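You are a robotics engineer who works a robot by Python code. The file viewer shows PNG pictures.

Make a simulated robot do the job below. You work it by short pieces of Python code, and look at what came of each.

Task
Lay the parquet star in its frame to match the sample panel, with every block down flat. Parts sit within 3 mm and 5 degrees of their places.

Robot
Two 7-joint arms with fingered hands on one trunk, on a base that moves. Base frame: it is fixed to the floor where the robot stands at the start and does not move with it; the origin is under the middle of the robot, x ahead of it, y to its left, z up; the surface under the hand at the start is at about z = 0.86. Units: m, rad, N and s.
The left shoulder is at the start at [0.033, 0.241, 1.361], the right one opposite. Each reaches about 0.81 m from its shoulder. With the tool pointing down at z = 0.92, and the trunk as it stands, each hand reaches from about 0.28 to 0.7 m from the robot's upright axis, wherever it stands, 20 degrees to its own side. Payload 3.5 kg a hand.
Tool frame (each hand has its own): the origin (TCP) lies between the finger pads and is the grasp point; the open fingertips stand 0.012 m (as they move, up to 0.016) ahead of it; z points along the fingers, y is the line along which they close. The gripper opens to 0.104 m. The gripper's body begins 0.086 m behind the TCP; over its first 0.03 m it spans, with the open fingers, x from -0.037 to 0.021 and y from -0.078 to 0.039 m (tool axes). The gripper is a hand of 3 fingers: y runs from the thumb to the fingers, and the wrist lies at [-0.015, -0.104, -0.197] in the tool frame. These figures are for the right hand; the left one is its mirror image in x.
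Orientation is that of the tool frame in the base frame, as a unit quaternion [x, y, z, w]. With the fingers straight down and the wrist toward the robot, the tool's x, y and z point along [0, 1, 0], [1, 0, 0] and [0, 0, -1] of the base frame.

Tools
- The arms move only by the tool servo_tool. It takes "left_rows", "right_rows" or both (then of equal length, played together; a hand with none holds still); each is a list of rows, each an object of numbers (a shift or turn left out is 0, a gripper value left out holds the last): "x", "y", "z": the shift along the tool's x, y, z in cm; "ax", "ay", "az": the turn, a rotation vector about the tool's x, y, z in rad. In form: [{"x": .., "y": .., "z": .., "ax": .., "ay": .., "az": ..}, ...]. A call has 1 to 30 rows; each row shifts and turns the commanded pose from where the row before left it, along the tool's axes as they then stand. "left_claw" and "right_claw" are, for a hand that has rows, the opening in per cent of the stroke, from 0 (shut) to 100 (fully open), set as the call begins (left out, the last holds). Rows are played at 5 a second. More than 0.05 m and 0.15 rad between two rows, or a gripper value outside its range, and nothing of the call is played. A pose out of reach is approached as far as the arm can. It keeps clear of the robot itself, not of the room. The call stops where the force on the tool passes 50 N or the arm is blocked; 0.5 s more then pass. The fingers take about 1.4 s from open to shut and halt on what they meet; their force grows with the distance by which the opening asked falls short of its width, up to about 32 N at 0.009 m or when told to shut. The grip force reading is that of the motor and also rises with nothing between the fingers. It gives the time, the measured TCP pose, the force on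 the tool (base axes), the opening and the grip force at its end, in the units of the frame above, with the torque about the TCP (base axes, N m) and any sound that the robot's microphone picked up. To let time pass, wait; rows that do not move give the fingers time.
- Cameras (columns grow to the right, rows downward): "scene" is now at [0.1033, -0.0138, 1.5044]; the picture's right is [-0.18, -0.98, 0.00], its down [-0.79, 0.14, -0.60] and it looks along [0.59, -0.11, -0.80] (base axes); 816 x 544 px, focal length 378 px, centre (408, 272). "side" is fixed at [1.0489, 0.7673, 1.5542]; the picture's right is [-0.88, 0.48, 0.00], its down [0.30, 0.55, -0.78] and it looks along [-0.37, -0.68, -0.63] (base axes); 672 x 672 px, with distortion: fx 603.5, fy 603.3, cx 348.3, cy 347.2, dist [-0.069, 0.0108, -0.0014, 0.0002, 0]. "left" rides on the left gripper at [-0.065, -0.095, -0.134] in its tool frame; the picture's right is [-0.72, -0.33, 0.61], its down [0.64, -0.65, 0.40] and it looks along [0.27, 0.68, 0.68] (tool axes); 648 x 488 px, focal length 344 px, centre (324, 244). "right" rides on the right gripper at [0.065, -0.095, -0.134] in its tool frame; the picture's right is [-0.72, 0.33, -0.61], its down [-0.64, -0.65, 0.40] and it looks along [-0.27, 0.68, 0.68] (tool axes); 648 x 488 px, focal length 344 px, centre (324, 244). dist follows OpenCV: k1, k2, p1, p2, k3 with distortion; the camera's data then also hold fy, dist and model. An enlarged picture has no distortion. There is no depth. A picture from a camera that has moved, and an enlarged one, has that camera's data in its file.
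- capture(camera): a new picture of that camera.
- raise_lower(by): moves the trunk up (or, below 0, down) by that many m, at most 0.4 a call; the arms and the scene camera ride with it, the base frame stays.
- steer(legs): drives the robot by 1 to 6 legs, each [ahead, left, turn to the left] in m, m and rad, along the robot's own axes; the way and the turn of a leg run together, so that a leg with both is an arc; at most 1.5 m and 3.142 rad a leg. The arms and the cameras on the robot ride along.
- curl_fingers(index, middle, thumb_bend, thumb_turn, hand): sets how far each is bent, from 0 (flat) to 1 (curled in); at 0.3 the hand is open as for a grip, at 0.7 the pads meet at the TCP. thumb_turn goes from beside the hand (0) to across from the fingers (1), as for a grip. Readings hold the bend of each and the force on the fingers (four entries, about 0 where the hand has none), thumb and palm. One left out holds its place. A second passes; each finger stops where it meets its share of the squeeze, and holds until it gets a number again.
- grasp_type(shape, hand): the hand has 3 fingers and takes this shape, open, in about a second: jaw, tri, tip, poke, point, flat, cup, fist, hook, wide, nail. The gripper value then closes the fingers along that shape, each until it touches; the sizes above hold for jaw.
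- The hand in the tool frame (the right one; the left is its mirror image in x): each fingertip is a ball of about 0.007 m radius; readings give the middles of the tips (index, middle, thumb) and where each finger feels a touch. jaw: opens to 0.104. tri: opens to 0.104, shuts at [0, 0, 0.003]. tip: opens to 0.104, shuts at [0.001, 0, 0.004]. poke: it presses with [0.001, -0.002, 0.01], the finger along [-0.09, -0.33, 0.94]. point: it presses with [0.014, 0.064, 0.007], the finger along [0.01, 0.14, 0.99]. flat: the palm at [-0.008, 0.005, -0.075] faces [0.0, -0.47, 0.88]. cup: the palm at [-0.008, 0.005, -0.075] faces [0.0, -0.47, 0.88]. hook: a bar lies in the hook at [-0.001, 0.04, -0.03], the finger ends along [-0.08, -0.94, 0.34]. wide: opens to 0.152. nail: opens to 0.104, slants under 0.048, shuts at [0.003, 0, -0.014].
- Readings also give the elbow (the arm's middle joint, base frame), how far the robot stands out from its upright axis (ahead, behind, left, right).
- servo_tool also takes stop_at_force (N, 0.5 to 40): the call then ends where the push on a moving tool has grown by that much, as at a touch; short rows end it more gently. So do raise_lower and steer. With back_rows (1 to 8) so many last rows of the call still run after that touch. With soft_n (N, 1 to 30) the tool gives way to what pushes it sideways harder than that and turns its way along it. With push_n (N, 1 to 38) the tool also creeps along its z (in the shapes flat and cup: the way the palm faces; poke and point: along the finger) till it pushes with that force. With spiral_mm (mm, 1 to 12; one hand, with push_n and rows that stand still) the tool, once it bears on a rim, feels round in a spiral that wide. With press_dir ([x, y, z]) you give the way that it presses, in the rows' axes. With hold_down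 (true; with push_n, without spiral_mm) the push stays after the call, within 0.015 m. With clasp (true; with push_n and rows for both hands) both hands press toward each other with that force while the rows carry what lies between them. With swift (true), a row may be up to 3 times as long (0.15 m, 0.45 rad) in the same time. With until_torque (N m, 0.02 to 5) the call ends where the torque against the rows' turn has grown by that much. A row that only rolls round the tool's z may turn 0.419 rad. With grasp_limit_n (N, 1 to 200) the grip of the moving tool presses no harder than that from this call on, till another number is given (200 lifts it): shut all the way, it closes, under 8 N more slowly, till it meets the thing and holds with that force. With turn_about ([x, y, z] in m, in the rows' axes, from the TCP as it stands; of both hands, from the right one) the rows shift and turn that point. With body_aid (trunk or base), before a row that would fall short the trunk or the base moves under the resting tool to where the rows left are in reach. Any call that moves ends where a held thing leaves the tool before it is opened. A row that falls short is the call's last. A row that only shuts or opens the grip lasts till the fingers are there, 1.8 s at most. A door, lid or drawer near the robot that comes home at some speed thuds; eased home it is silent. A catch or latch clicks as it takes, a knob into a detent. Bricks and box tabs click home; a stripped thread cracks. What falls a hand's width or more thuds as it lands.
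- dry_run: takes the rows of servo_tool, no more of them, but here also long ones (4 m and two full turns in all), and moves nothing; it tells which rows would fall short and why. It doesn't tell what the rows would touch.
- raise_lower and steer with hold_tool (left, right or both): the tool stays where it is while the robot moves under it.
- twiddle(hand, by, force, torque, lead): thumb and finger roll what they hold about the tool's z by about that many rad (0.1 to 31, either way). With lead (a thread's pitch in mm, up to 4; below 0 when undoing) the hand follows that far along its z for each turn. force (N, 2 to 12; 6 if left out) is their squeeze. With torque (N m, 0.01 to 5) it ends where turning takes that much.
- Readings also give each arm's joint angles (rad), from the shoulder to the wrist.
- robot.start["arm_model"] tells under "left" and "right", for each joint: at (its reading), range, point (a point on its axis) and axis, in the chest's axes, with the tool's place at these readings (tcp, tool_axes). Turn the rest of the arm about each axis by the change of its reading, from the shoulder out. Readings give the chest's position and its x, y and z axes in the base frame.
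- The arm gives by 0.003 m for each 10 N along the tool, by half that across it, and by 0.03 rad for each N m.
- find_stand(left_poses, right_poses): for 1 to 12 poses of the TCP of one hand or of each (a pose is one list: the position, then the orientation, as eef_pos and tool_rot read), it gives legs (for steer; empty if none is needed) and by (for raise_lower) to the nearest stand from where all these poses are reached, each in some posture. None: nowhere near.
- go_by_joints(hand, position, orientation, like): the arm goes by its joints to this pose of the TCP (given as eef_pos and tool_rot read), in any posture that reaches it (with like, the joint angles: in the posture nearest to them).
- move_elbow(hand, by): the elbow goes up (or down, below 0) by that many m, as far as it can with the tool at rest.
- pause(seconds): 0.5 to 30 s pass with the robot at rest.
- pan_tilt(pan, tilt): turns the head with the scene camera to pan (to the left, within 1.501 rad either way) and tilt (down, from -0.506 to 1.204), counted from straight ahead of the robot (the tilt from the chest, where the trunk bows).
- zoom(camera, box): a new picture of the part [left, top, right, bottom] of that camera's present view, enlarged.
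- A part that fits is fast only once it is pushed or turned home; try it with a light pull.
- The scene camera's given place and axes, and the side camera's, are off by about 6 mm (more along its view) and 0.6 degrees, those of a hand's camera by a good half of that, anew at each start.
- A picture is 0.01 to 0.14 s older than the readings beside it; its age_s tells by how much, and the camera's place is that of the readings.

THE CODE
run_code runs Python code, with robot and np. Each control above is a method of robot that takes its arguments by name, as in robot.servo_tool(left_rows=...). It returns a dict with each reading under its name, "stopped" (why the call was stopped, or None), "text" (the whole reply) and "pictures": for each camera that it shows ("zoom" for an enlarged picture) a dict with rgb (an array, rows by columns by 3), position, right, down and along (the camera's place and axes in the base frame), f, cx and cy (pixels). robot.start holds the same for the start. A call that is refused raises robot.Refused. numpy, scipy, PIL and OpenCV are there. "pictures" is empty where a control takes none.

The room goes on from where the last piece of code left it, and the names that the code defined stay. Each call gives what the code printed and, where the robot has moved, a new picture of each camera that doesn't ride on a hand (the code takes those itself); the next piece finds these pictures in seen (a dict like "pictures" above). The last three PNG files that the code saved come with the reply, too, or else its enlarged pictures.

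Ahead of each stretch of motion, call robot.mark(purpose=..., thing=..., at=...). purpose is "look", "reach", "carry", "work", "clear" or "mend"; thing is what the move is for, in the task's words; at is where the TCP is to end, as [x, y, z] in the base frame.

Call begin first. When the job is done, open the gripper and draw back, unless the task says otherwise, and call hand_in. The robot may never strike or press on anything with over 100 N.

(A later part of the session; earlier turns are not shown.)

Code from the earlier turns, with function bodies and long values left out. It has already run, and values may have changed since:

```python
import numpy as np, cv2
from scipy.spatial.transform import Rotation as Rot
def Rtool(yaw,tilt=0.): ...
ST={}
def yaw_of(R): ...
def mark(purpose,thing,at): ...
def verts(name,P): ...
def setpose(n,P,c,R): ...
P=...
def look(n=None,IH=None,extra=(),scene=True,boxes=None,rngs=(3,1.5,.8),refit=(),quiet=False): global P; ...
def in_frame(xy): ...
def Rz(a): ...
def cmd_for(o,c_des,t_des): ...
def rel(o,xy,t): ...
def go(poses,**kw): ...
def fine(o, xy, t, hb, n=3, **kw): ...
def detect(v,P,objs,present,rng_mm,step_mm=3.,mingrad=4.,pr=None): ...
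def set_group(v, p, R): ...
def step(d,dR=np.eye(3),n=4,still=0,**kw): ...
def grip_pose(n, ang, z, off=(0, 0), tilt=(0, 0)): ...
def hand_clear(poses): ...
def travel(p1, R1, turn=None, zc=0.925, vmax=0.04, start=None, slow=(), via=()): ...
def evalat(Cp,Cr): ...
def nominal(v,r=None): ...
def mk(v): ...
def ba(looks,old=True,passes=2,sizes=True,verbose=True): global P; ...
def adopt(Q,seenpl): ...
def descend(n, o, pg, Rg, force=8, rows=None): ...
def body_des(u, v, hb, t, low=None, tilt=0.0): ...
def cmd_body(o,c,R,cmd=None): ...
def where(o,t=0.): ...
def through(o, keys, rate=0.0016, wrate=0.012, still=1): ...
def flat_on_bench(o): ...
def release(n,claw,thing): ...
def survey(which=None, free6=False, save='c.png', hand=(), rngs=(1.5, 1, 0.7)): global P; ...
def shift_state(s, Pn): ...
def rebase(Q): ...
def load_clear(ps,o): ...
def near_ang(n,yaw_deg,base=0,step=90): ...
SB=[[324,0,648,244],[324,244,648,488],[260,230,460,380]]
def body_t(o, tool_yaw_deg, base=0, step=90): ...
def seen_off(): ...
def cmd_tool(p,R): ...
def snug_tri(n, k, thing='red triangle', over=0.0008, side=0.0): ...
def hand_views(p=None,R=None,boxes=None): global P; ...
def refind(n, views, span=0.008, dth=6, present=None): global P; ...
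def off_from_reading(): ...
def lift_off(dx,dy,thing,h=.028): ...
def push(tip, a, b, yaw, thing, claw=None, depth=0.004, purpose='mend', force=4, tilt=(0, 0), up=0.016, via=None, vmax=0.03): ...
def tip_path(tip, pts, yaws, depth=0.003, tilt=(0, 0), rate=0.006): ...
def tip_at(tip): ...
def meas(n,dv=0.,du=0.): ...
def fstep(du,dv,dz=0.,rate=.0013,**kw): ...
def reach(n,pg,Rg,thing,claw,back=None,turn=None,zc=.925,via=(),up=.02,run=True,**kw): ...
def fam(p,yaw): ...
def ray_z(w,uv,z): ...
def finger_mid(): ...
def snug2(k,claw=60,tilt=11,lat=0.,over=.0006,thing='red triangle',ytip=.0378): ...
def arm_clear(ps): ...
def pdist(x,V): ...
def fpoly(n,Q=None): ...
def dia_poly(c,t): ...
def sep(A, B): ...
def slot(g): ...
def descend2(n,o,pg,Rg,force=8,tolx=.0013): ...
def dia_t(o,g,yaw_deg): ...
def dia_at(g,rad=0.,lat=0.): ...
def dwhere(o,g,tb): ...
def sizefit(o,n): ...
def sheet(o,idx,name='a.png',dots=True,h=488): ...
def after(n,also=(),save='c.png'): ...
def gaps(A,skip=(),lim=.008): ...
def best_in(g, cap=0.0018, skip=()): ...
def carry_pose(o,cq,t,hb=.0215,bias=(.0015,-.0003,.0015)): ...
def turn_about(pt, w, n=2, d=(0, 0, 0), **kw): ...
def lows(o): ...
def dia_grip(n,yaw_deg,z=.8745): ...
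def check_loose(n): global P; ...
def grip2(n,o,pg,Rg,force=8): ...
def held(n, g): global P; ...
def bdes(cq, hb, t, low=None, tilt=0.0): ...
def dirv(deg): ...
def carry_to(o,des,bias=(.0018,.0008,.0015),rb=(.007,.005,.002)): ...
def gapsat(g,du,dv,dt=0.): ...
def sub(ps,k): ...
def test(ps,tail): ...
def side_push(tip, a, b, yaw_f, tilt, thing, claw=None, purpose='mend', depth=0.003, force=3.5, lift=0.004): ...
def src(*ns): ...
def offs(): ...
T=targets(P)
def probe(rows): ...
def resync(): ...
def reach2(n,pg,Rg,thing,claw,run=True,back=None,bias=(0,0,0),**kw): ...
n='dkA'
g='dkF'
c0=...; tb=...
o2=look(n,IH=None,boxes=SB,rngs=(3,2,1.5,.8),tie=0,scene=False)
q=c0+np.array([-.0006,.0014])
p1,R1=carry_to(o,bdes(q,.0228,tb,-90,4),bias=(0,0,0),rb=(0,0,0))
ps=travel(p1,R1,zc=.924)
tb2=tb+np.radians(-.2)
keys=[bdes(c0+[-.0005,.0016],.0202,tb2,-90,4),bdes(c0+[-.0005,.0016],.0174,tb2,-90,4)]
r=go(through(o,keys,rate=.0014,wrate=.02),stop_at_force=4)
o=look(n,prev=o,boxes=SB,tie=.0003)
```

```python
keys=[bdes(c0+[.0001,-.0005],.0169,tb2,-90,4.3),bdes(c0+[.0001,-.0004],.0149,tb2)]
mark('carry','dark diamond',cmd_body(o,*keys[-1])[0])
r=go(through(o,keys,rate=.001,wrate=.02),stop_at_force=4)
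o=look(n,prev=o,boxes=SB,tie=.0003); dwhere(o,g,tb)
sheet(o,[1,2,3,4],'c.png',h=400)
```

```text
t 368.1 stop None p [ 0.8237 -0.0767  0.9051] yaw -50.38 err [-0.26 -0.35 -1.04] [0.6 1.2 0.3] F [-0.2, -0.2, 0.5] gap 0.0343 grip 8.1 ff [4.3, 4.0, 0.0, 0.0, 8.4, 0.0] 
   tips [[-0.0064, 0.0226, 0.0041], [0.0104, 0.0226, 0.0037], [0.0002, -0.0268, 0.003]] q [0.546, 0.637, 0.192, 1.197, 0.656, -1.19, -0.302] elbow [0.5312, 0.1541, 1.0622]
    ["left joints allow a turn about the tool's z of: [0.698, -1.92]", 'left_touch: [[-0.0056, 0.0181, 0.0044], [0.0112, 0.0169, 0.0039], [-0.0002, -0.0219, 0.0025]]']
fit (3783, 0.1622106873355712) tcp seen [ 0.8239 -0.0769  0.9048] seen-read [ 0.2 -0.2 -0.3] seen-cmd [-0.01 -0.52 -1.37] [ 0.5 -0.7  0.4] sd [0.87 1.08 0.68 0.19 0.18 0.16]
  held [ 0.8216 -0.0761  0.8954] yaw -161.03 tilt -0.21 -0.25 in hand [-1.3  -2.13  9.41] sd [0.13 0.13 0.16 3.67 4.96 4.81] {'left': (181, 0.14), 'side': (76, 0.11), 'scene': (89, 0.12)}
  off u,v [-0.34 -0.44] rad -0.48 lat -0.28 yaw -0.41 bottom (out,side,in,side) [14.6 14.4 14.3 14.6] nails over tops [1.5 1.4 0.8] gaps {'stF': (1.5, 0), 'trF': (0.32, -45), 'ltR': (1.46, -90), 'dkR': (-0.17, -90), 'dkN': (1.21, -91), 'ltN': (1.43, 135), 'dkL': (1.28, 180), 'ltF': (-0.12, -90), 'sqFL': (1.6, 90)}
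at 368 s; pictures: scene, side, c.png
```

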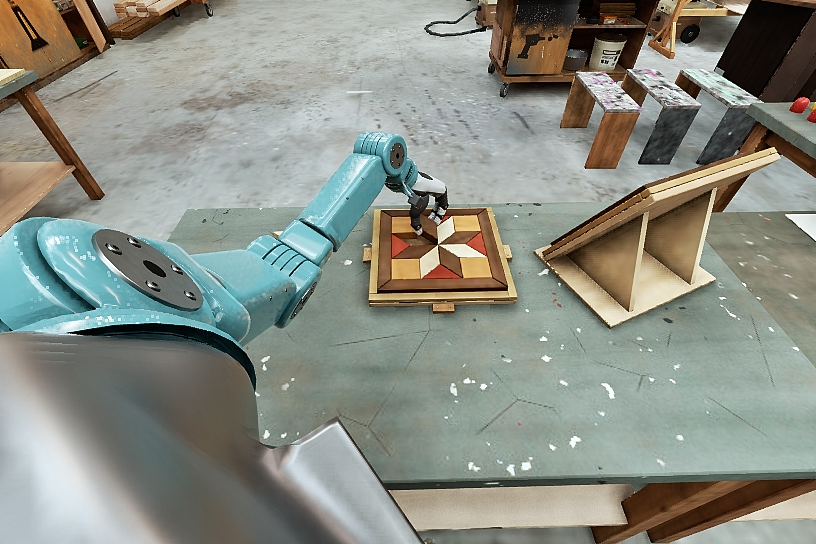

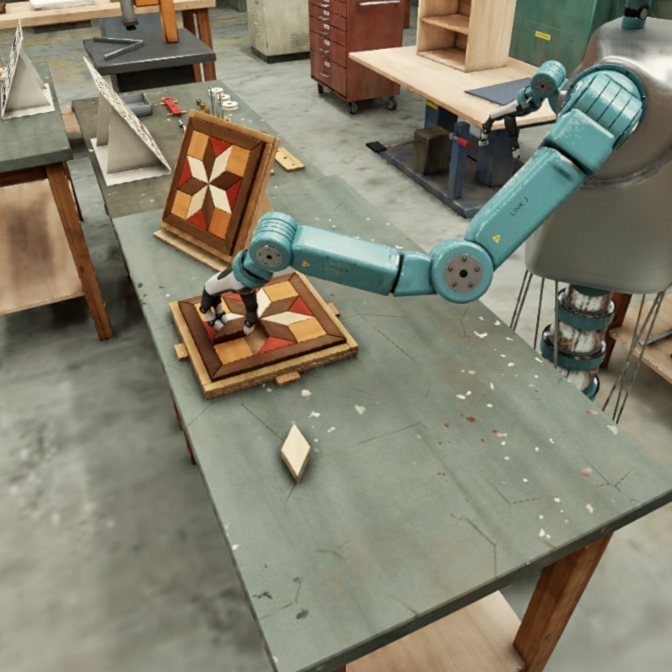

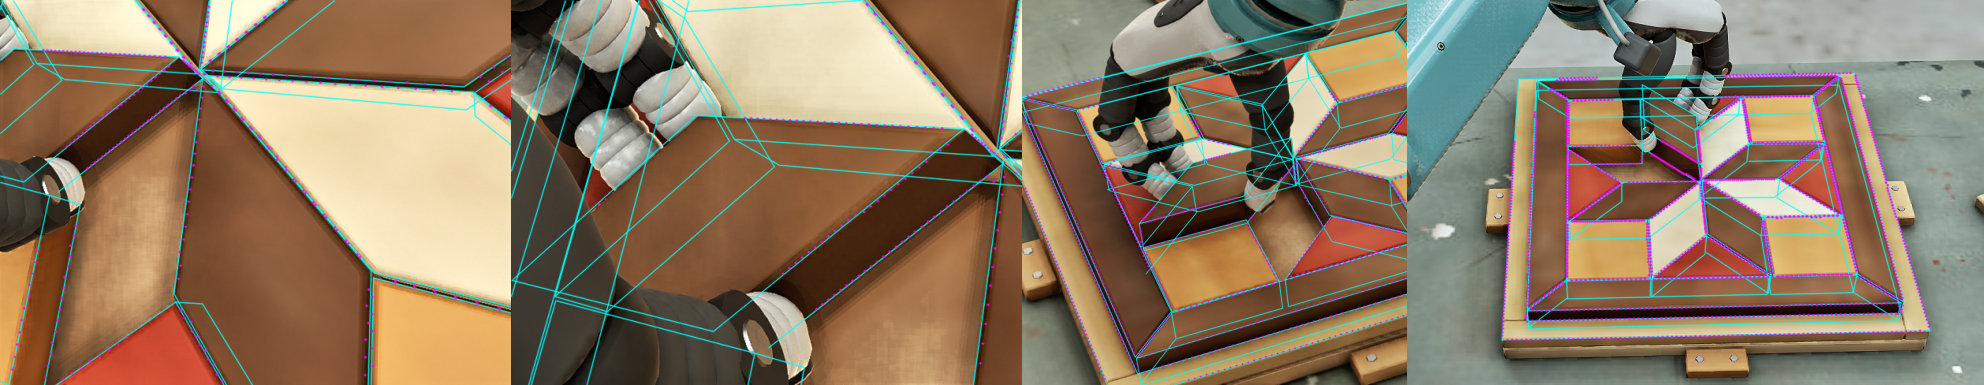

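```python
release(n,47,'dark diamond')
s=after(n,['trA','ltB','sqA','trB','dkB'])
cq2,dt2=best_in('ltL')
```

```text
released: gap 0.0483 ff [0.0, 0.0, 0.0, 0.0, 0.1, 0.0] []
refound dkA 226 [47.41 19.36] -157.09
survey (6902, 0.1490247134193743)
   dkA dkF off [-0.54 -0.74] yaw 0.38 sd [0.12 0.09]
   trA trF off [ 0.21 -0.9 ] yaw 0.06 sd [0.15 0.19]
   ltB ltF off [-0.34 -0.42] yaw -0.02 sd [0.17 0.08]
   sqA sqFL off [0.47 0.67] yaw -0.18 sd [0.1  0.11]
   trB trL off [-1.79  0.59] yaw 0.05 sd [0.12 0.08]
   dkB dkL off [-0.84 -0.42] yaw -0.37 sd [0.07 0.13]
gaps {'stF': (1.96, 0), 'trF': (1.16, -45), 'ltR': (0.53, 180), 'dkR': (-0.79, -136), 'dkN': (0.25, -91), 'ltN': (2.16, 135), 'dkL': (1.72, 135), 'ltF': (-0.15, -90), 'sqFL': (1.49, 90)}
best in ltL [-0.38  0.56] yaw -0.25 {'stL': (0.96, 90), 'trL': (1.52, 135), 'ltR': (1.81, -45), 'dkR': (1.03, -45), 'dkN': (2.3, -91), 'ltN': (1.46, -135), 'dkL': (0.94, 180), 'ltF': (1.9, -90), 'sqFL': (1.21, 0), 'dkF': (1.22, -45)}
at 369 s; pictures: scene, side, c.png
```

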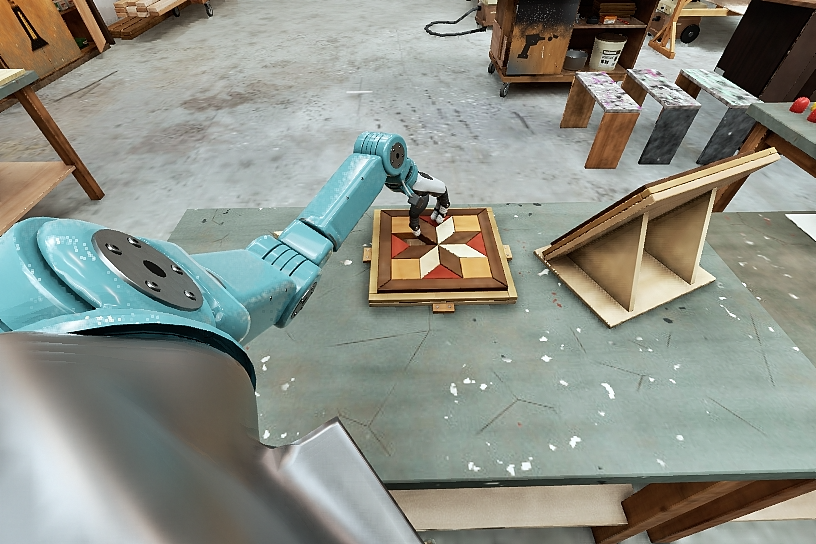

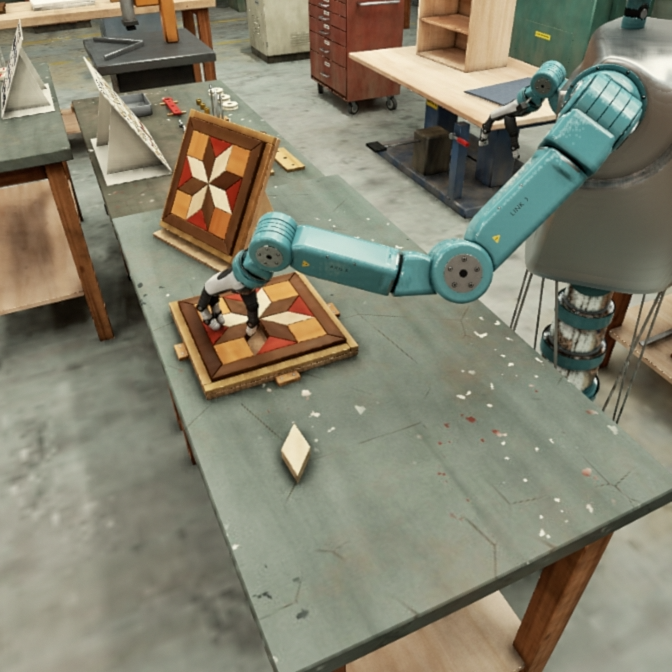

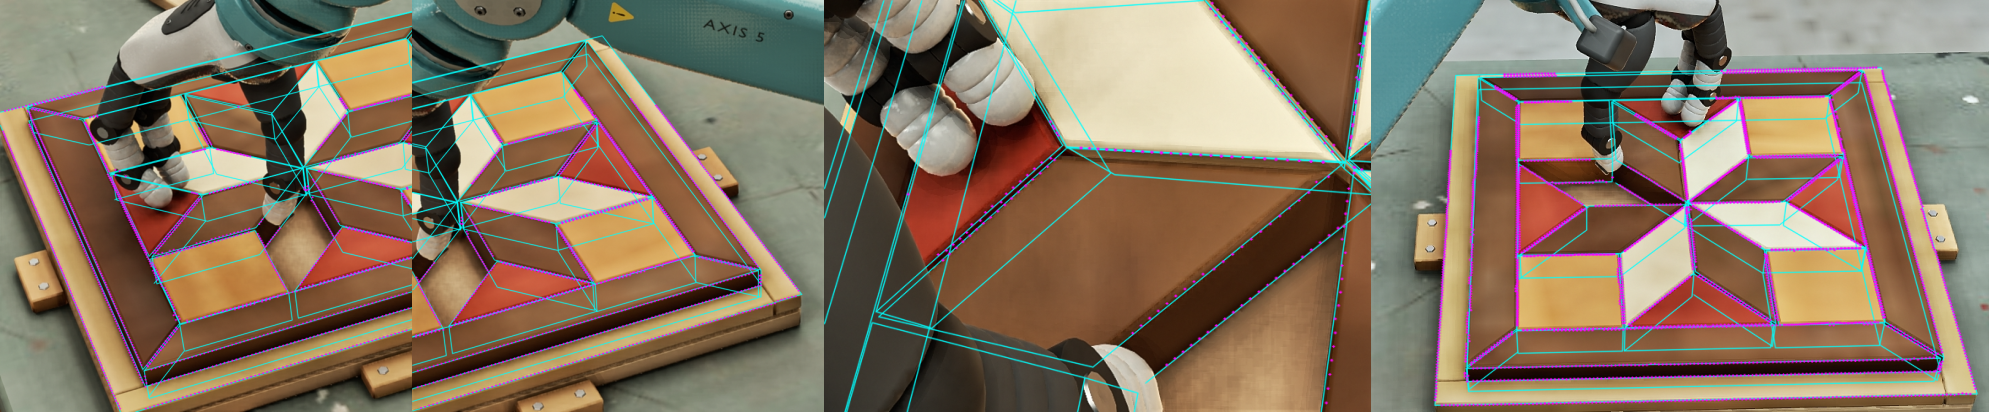

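```python
n='ltA'; g='ltL'
pg,Rg=dia_grip(n,0,z=.8750); print(pg,np.degrees(yaw_of(Rg)))
ps=reach2(n,pg,Rg,'light diamond',57,r1=.025,run=False)
tail=travel(np.r_[T[g][:2],.905],Rtool(np.radians(-3)),start=(pg,Rg)); t=test(ps,tail); print(t)
if t.startswith('every row'):
    o=reach2(n,pg,Rg,'light diamond',57,r1=.025)
    if o: sheet(o,[1,2,3,4],'a.png',h=400)
```

```text
[0.839806   0.21502965 0.87849472] 0.3462863836077178
rows 15 panel 0.158 yaws [-50, -48, -42, -35, -28, -21, -13, -6, -1, 0, 0, 0, 0, 0, 0]
every row is in reach
left fingertips at the last pose, as now bent (base frame): [[0.871, 0.209, 0.878], [0.872, 0.226, 0.878], [0.807, 0.215, 0.879]] [(155, 3.5), (176, 4.0), (211, 4.7), (245, 5.2), (277, 5.1), (307, 4.9), (339, 4.6), (366, 4.3), (390, 4.1), (402, 4.2), (402, 4.4), (402, 4.4), (402, 4.5), (402, 4.5), (402, 4.5)]
every row is in reach
rows 15 panel 0.158 yaws [-50, -48, -42, -35, -28, -21, -13, -6, -1, 0, 0, 0, 0, 0, 0]
ltA side check (162, 0.06545226127384057) [-0.05  0.08  0.03]
t 372.7 stop None p [0.8407 0.2155 0.8815] yaw 0.32 err [ 0.89  0.47 -0.99] [ 2.8  0.4 -0.4] F [-0.1, -0.3, 0.0] gap 0.059 grip 0.1 ff [0.0, 0.1, 0.0, 0.1, 0.0, 0.0] 
   tips [[-0.0058, 0.0377, 0.0034], [0.0106, 0.036, 0.0041], [0.0, -0.0383, 0.0032]] q [-0.017, 0.63, 0.824, 1.452, 0.368, -1.211, 0.23] elbow [0.4662, 0.2771, 1.0302]
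    ["left joints allow a turn about the tool's z of: [1.222, -1.745]"]
fit (2320, 0.14716227765655793) tcp seen [0.8392 0.2156 0.8827] seen-read [-1.5  0.1  1.2] seen-cmd [-0.61  0.61  0.16] [ 2.6  1.2 -0.3] sd [1.91 1.89 1.87 0.43 0.37 0.44]
at 373 s; pictures: scene, side, a.png
```

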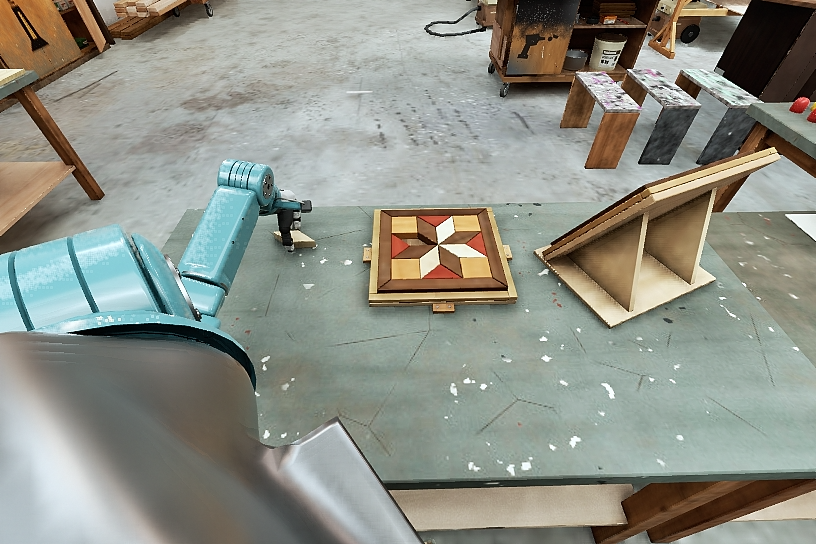

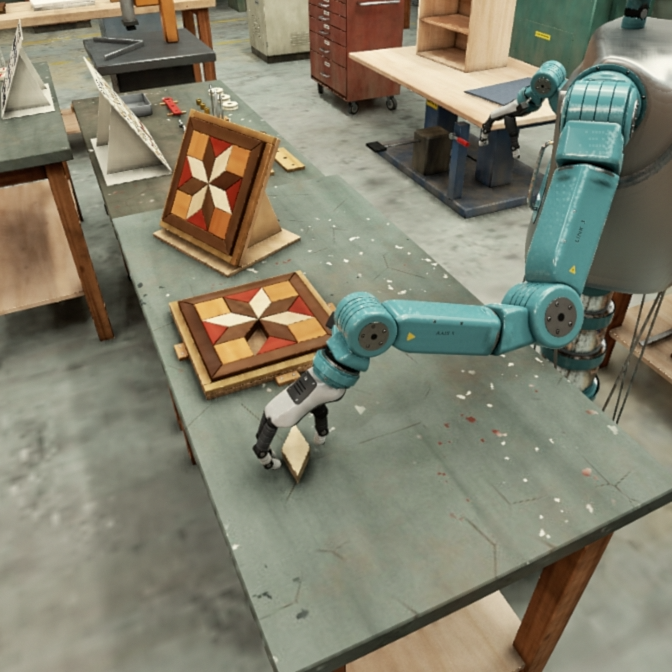

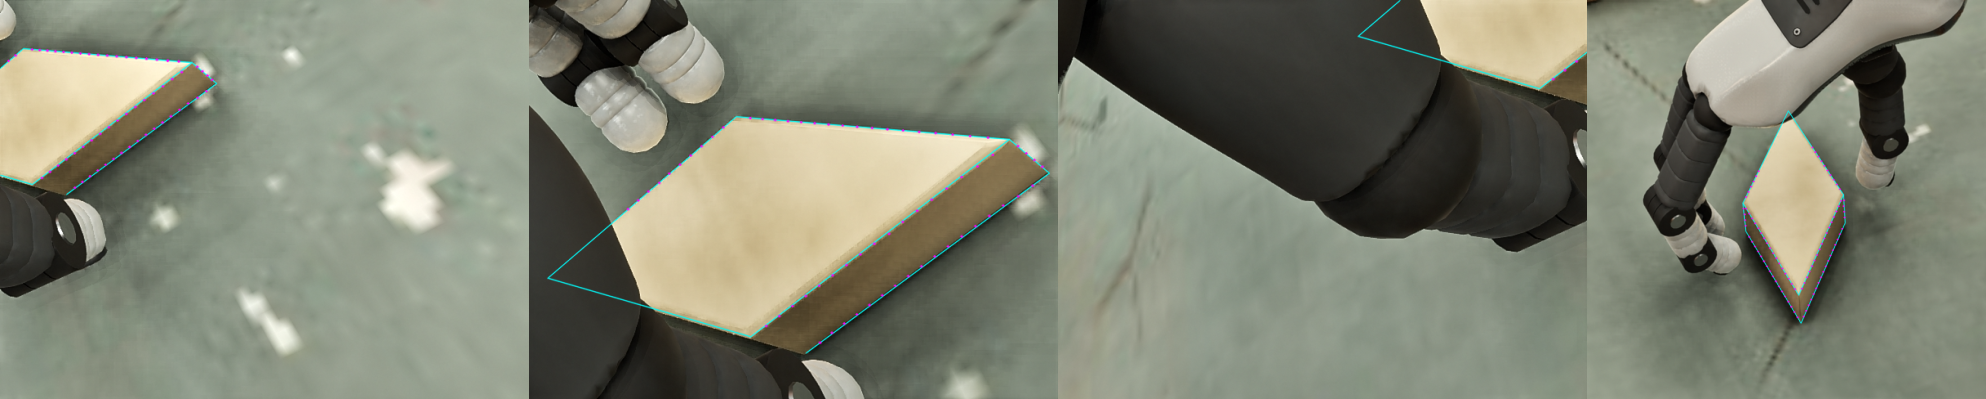

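```python
pg,Rg=dia_grip(n,0,z=.8752)
r=grip2(n,o,pg,Rg)
if r is not None:
    o=held(n,g)
    tb=dia_t(o,g,-3); c0=slot(g)[0]; print(np.degrees(tb),c0)
    s=survey(save='c.png')
    cq,dt=best_in(g)
```

```text
last step [ 0.6 -0.5 -4. ] [-2.6 -1.2  0.6]
at grip pose, off in tool axes [0.4 0.7 0.5] by reading [0.8 2.3 0.7]
t 375.1 stop None p [0.8421 0.2159 0.8782] yaw 0.32 err [ 1.74  1.37 -0.34] [ 5.4  1.6 -0.9] F [0.2, 0.4, 0.5] gap 0.0348 grip 8.1 ff [3.8, 1.9, 0.0, 0.1, 5.6, 0.0] 
   tips [[-0.0059, 0.0229, 0.0041], [0.011, 0.0244, 0.0041], [0.0002, -0.027, 0.0031]] q [-0.014, 0.63, 0.819, 1.436, 0.367, -1.197, 0.227] elbow [0.4651, 0.2736, 1.0302]
    ["left joints allow a turn about the tool's z of: [1.222, -1.745]", 'left_touch: [[-0.0059, 0.0183, 0.0039], [0.0105, 0.0174, 0.003], [-0.0007, -0.0211, 0.0032]]']
held (294, 0.05443223908097965) in hand [-2.1 -1.2  8.8] [-179.6   -0.  -157.2] seen-read [-1.3 -0.5 -0.5]
-112.50000000000003 [0.01979899 0.04779899]
survey (6903, 0.14055352556957457)
   stC stF off [0.42 0.11] yaw 0.06 sd [0.05 0.22]
   stA stL off [0.58 0.37] yaw 0.31 sd [0.19 0.06]
   stD stR off [-0.07 -0.59] yaw 0.08 sd [0.2  0.05]
   stB stN off [-0.55  0.68] yaw 0.12 sd [0.06 0.17]
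   sqC sqNL off [-0.76  0.82] yaw 0.14 sd [0.12 0.1 ]
   trB trL off [-1.81  0.57] yaw 0.10 sd [0.13 0.08]
   trA trF off [ 0.23 -0.87] yaw 0.05 sd [0.11 0.18]
   sqD sqNR off [-0.58 -0.88] yaw 0.16 sd [0.09 0.09]
   sqB sqFR off [ 0.28 -0.75] yaw 0.06 sd [0.1  0.11]
   trC trR off [-0.98 -0.61] yaw 0.04 sd [0.14 0.08]
   trD trN off [-0.51  0.7 ] yaw 0.09 sd [0.08 0.13]
   ltD ltR off [-0.22 -0.72] yaw -0.14 sd [0.07 0.13]
   dkD dkR off [-0.67  0.19] yaw -0.43 sd [0.07 0.15]
   dkC dkN off [ 0.22 -0.42] yaw -0.62 sd [0.16 0.11]
   ltC ltN off [-1.03  0.22] yaw -0.03 sd [0.16 0.1 ]
   dkB dkL off [-0.75 -0.52] yaw -0.18 sd [0.07 0.14]
   ltB ltF off [-0.08 -0.41] yaw -0.06 sd [0.13 0.1 ]
   sqA sqFL off [0.16 0.78] yaw -0.20 sd [0.09 0.09]
   dkA dkF off [-0.39 -0.33] yaw 0.47 sd [0.14 0.11]
best in ltL [-0.41  0.58] yaw -0.18 {'stL': (1.0, 90), 'trL': (1.48, 135), 'ltR': (1.82, -45), 'dkR': (1.24, -45), 'dkN': (2.41, -91), 'ltN': (1.48, -135), 'dkL': (0.82, 180), 'ltF': (1.91, -45), 'sqFL': (0.98, 0), 'dkF': (1.07, -45)}
at 375 s; pictures: scene, side, a.png, c.png
```

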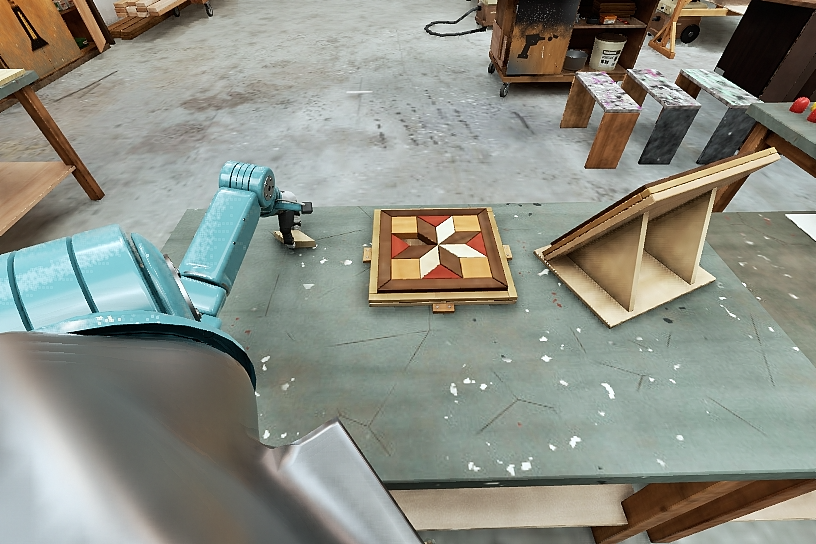

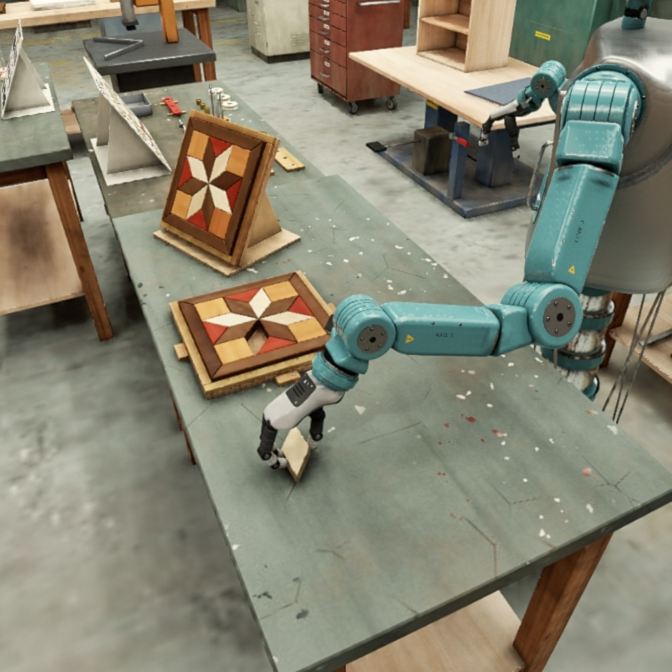

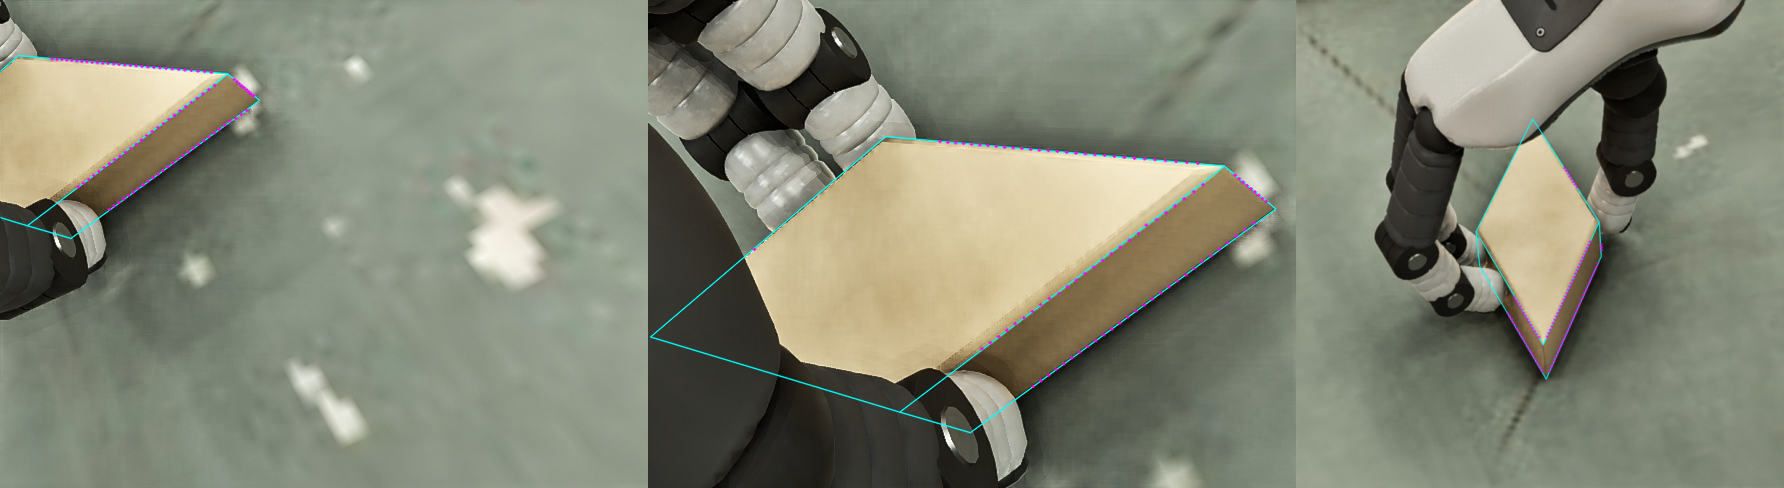

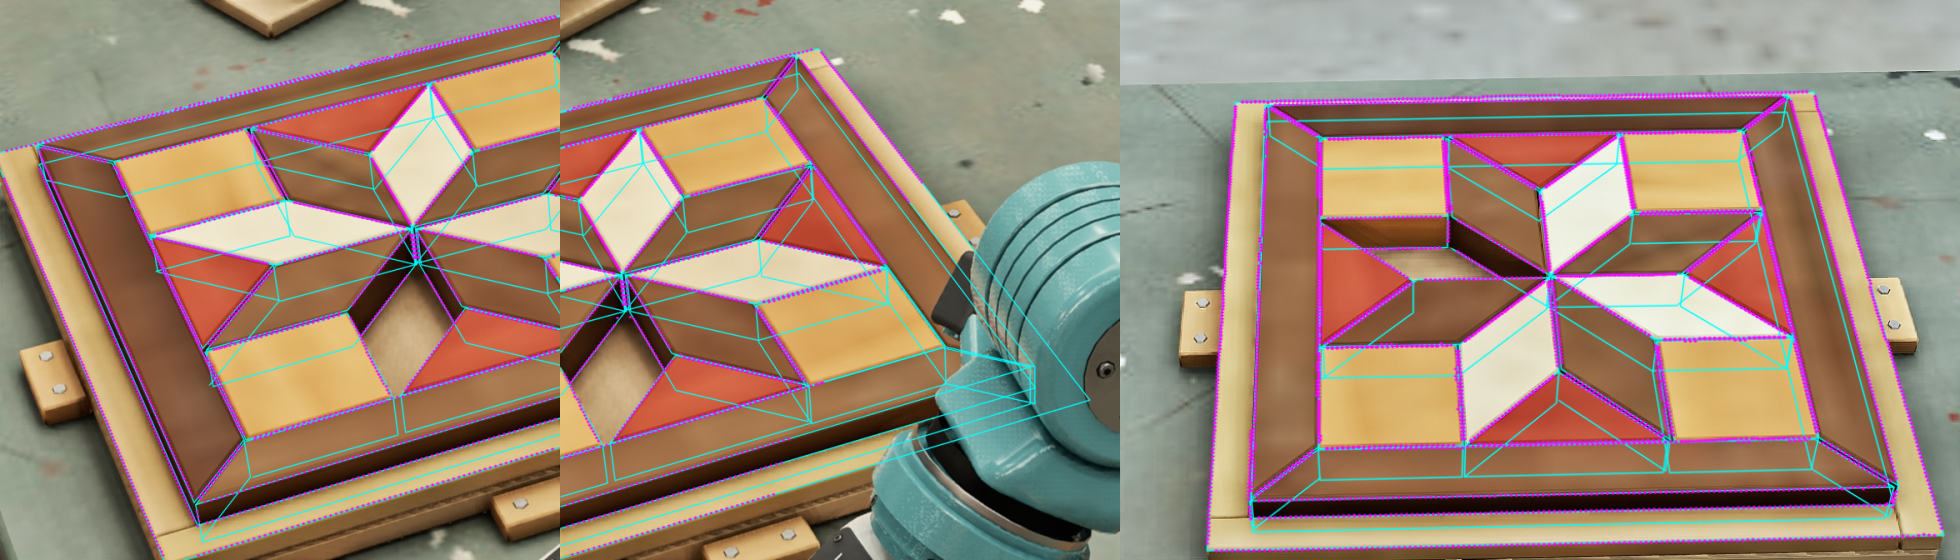

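```python
tb2=tb+dt
p1,R1=carry_to(o,bdes(cq+[-.0008,-.0008],.0222,tb2,0,4),bias=(0,0,0),rb=(0,0,0))
ps=travel(p1,R1,zc=.924); print(len(ps),round(hand_clear(ps),3),np.degrees(yaw_of(R1)))
mark('carry','light diamond',p1)
r=go(ps)
if r is not None:
    o=look(n,IH=o['IH'],boxes=SB,rngs=(3,1.5,.8),tie=.0007); dwhere(o,g,tb)
    sheet(o,[1,2,3,4],'c.png',h=400)
```

```text
12 0.17 -2.9736205356376657
t 377.9 stop None p [ 0.7967 -0.0437  0.9102] yaw -2.76 err [-0.28  0.72 -1.62] [-4.3  2.6  4. ] F [0.2, 1.0, -0.2] gap 0.0352 grip 7.9 ff [4.9, 3.0, 0.0, 0.0, 8.0, 0.0] 
   tips [[-0.0059, 0.0229, 0.0041], [0.0115, 0.0235, 0.0043], [0.0002, -0.027, 0.0031]] q [0.48, 0.489, 0.223, 1.477, 0.042, -1.51, 0.599] elbow [0.4992, 0.1398, 1.0288]
    ["left joints allow a turn about the tool's z of: [1.745, -1.396]", 'left_touch: [[-0.0062, 0.0182, 0.0038], [0.0114, 0.0182, 0.0036], [-0.0005, -0.0208, 0.0023]]']
fit (3814, 0.14472315060174606) tcp seen [ 0.7971 -0.0447  0.9104] seen-read [ 0.4 -1.   0.2] seen-cmd [ 0.14 -0.33 -1.47] [-5.4  3.   2.9] sd [0.91 0.94 0.57 0.17 0.18 0.14]
  held [ 0.7948 -0.0471  0.9023] yaw -115.28 tilt -1.52 3.64 in hand [-2.48 -1.52  8.17] sd [0.08 0.11 0.14 2.37 4.26 5.27] {'left': (185, 0.05), 'side': (149, 0.2), 'scene': (100, 0.17)}
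  off u,v [-1.22 -1.23] rad -1.60 lat 0.66 yaw 0.34 bottom (out,side,in,side) [18.9 22.4 24.1 20.5] nails over tops [5.2 5.1 8.6] gaps {'stL': (2.67, 90), 'trL': (1.99, 135), 'ltR': (0.65, -45), 'dkR': (0.08, -45), 'dkN': (0.46, -91), 'ltN': (1.01, -180), 'dkL': (-0.02, 180), 'ltF': (0.75, -45), 'sqFL': (1.76, 0), 'dkF': (0.45, -45)}
at 378 s; pictures: scene, side, c.png
```

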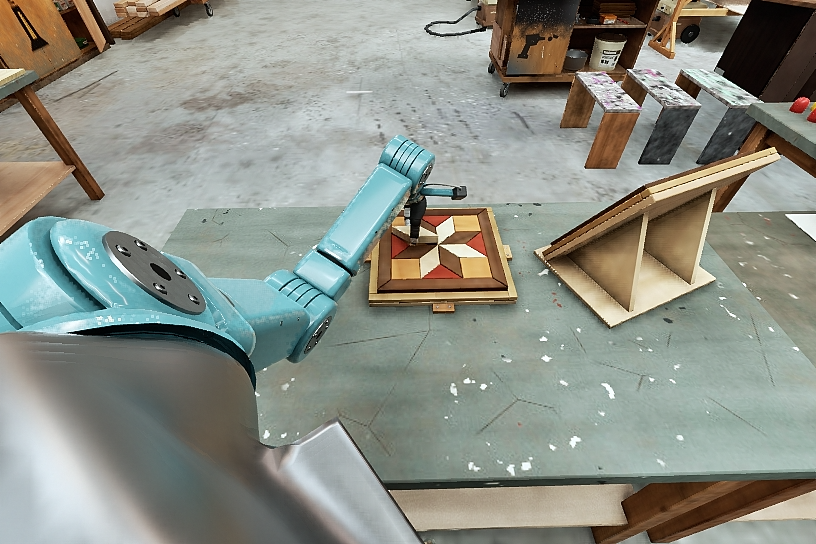

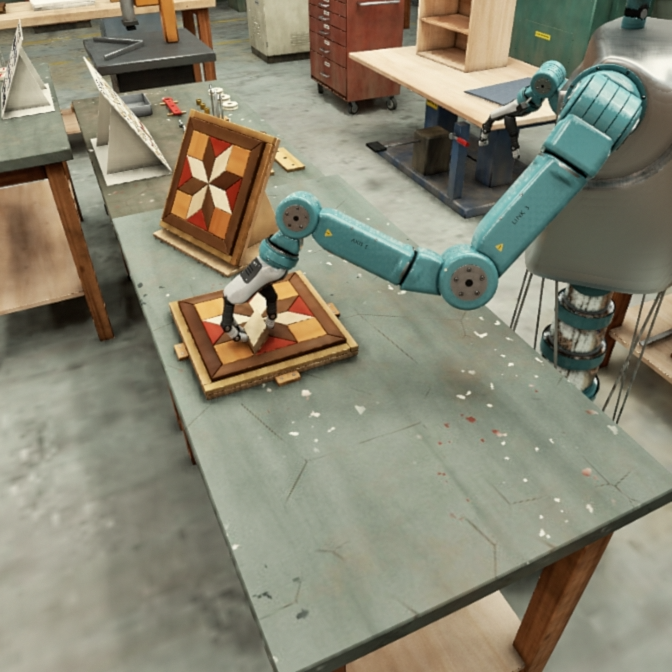

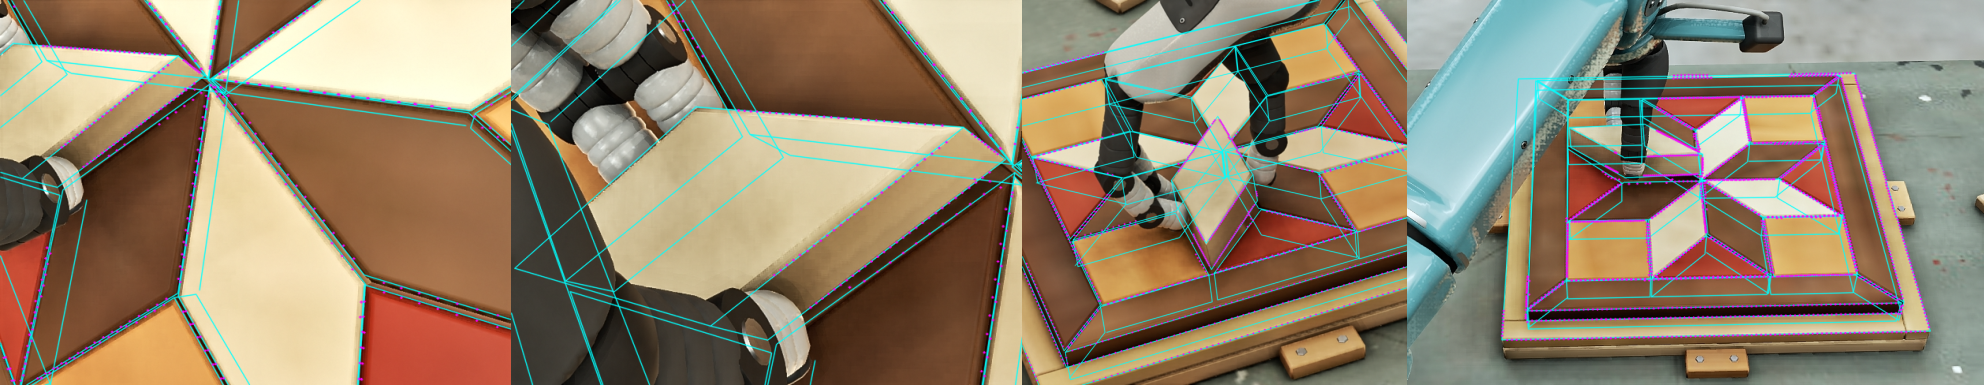

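```python
qq=cq+[-.0007,-.0005]
keys=[bdes(qq,.0203,tb2,0,4),bdes(qq,.0179,tb2,0,4)]
mark('carry','light diamond',cmd_body(o,*keys[-1])[0])
r=go(through(o,keys,rate=.0012,wrate=.012),stop_at_force=4)
o=look(n,prev=o,boxes=SB,tie=.0003); dwhere(o,g,tb)
sheet(o,[1,2,3,4],'c.png',h=400)
```

```text
t 379.6 stop None p [ 0.7966 -0.044   0.9084] yaw -3.49 err [-0.68 -0.35  0.07] [ 1.1  2.8 -1.3] F [0.5, -0.6, 0.5] gap 0.0352 grip 7.8 ff [5.0, 3.1, 0.1, 0.0, 8.0, 0.1] 
   tips [[-0.0059, 0.0229, 0.0041], [0.0115, 0.0235, 0.0043], [0.0002, -0.027, 0.0031]] q [0.494, 0.494, 0.202, 1.452, 0.031, -1.517, 0.585] elbow [0.5018, 0.1394, 1.032]
    ["left joints allow a turn about the tool's z of: [1.745, -1.222]", 'left_touch: [[-0.0051, 0.0171, 0.004], [0.0119, 0.0177, 0.0051], [0.0001, -0.0207, 0.0029]]']
fit (3774, 0.14570231724150667) tcp seen [ 0.7972 -0.0439  0.907 ] seen-read [ 0.6  0.1 -1.4] seen-cmd [-0.04 -0.24 -1.32] [-0.6  2.6 -0.4] sd [0.91 0.99 0.57 0.18 0.18 0.12]
  held [ 0.7949 -0.046   0.8988] yaw -115.99 tilt 0.27 3.87 in hand [-2.52 -1.48  8.28] sd [0.08 0.1  0.13 2.24 3.92 4.84] {'left': (185, 0.05), 'side': (153, 0.17), 'scene': (96, 0.2)}
  off u,v [-1.26  0.17] rad -0.32 lat 1.23 yaw -0.37 bottom (out,side,in,side) [16.6 19.3 19.2 16.6] nails over tops [1.5 2.  5.5] gaps {'stL': (1.47, 90), 'trL': (1.17, 135), 'ltR': (2.25, -45), 'dkR': (1.67, -45), 'dkN': (2.06, -91), 'ltN': (0.57, -135), 'dkL': (-0.14, 180), 'ltF': (2.34, -45), 'sqFL': (1.73, 0), 'dkF': (1.38, -45)}
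at 380 s; pictures: scene, side, c.png
```

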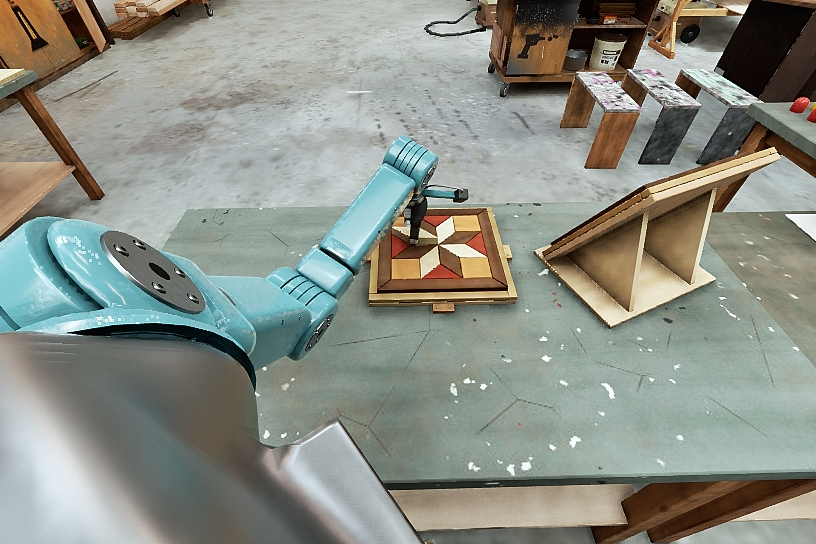

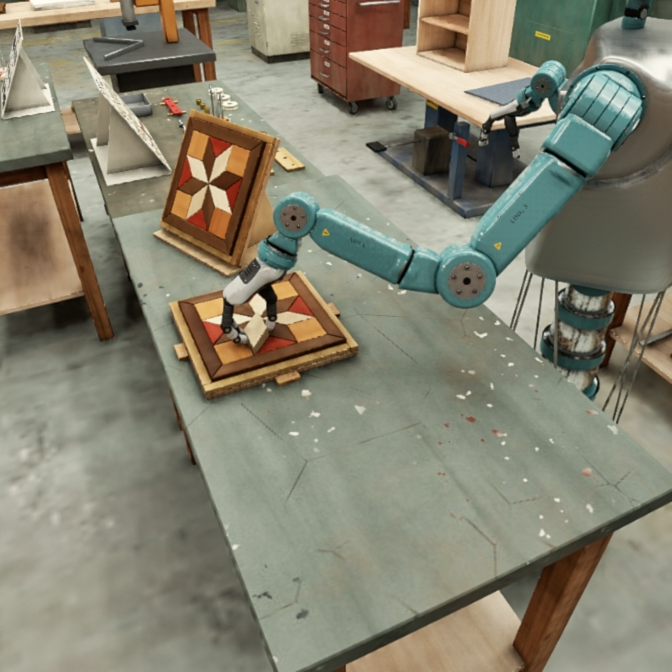

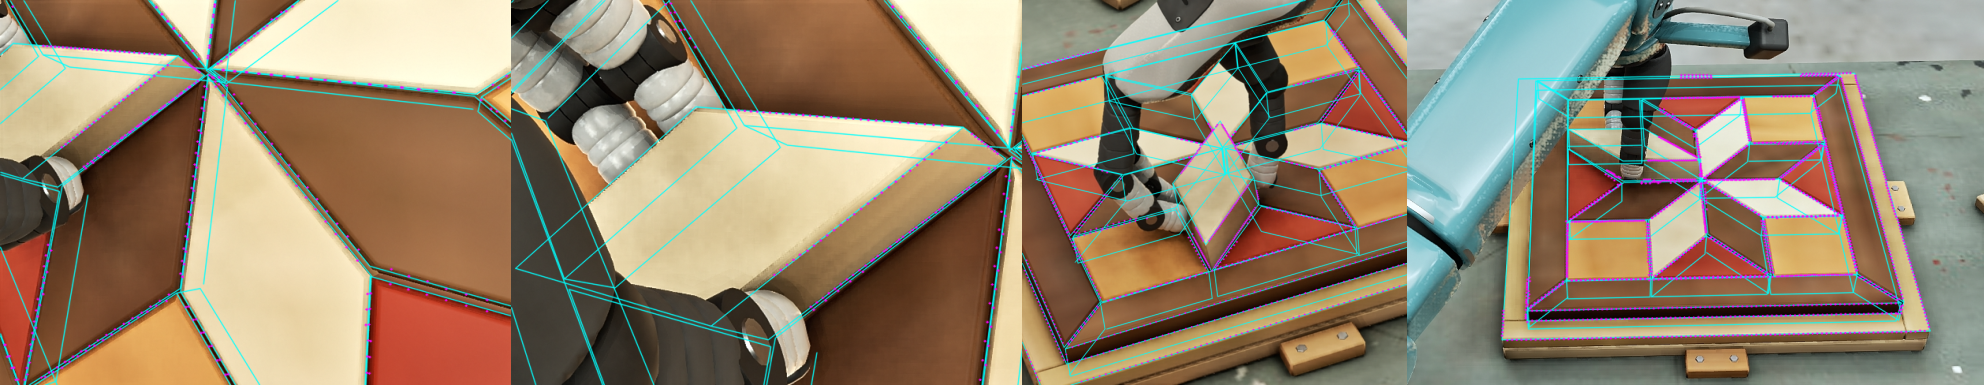

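```python
qq=cq+[.0004,0.]
keys=[bdes(qq,.0177,tb2,0,3.4),bdes(qq,.0161,tb2)]
mark('carry','light diamond',cmd_body(o,*keys[-1])[0])
r=go(through(o,keys,rate=.001,wrate=.016),stop_at_force=4)
o=look(n,prev=o,boxes=SB,tie=.0003); dwhere(o,g,tb)
sheet(o,[1,2,3,4],'c.png',h=400)
```

```text
t 381.2 stop None p [ 0.7977 -0.0434  0.9056] yaw -3.15 err [ 0.33 -0.17 -1.03] [-1.8  2.5  1.5] F [-0.8, -0.8, -0.3] gap 0.0341 grip 7.9 ff [4.9, 3.1, 0.1, 0.0, 8.1, 0.1] 
   tips [[-0.0059, 0.0229, 0.0041], [0.0115, 0.0235, 0.0043], [-0.0003, -0.0268, 0.0031]] q [0.443, 0.482, 0.201, 1.508, -0.01, -1.473, 0.62] elbow [0.4959, 0.1455, 1.0265]
    ["left joints allow a turn about the tool's z of: [1.745, -1.396]", 'left_touch: [[-0.0062, 0.0186, 0.004], [0.0114, 0.0179, 0.0037], [-0.0005, -0.0212, 0.0031]]']
fit (3594, 0.13569278966426906) tcp seen [ 0.7974 -0.0431  0.9058] seen-read [-0.3  0.3  0.2] seen-cmd [-0.02  0.08 -0.85] [-3.4  3.5  0.1] sd [0.9  0.93 0.59 0.17 0.18 0.13]
  held [ 0.7955 -0.0454  0.8974] yaw -114.55 tilt -0.18 0.34 in hand [-2.6  -1.57  8.37] sd [0.08 0.1  0.13 2.21 3.87 5.02] {'left': (183, 0.06), 'side': (137, 0.12), 'scene': (77, 0.21)}
  off u,v [-0.16  0.77] rad 0.65 lat 0.44 yaw 1.06 bottom (out,side,in,side) [16.2 16.6 16.8 16.4] nails over tops [1.8 2.3 2.4] gaps {'stL': (0.39, 90), 'trL': (0.78, 136), 'ltR': (1.36, -179), 'dkR': (1.63, -135), 'dkN': (2.2, -91), 'ltN': (2.61, -179), 'dkL': (0.93, -179), 'ltF': (1.62, -90), 'sqFL': (0.55, 0), 'dkF': (0.62, -45)}
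at 381 s; pictures: scene, side, c.png
```

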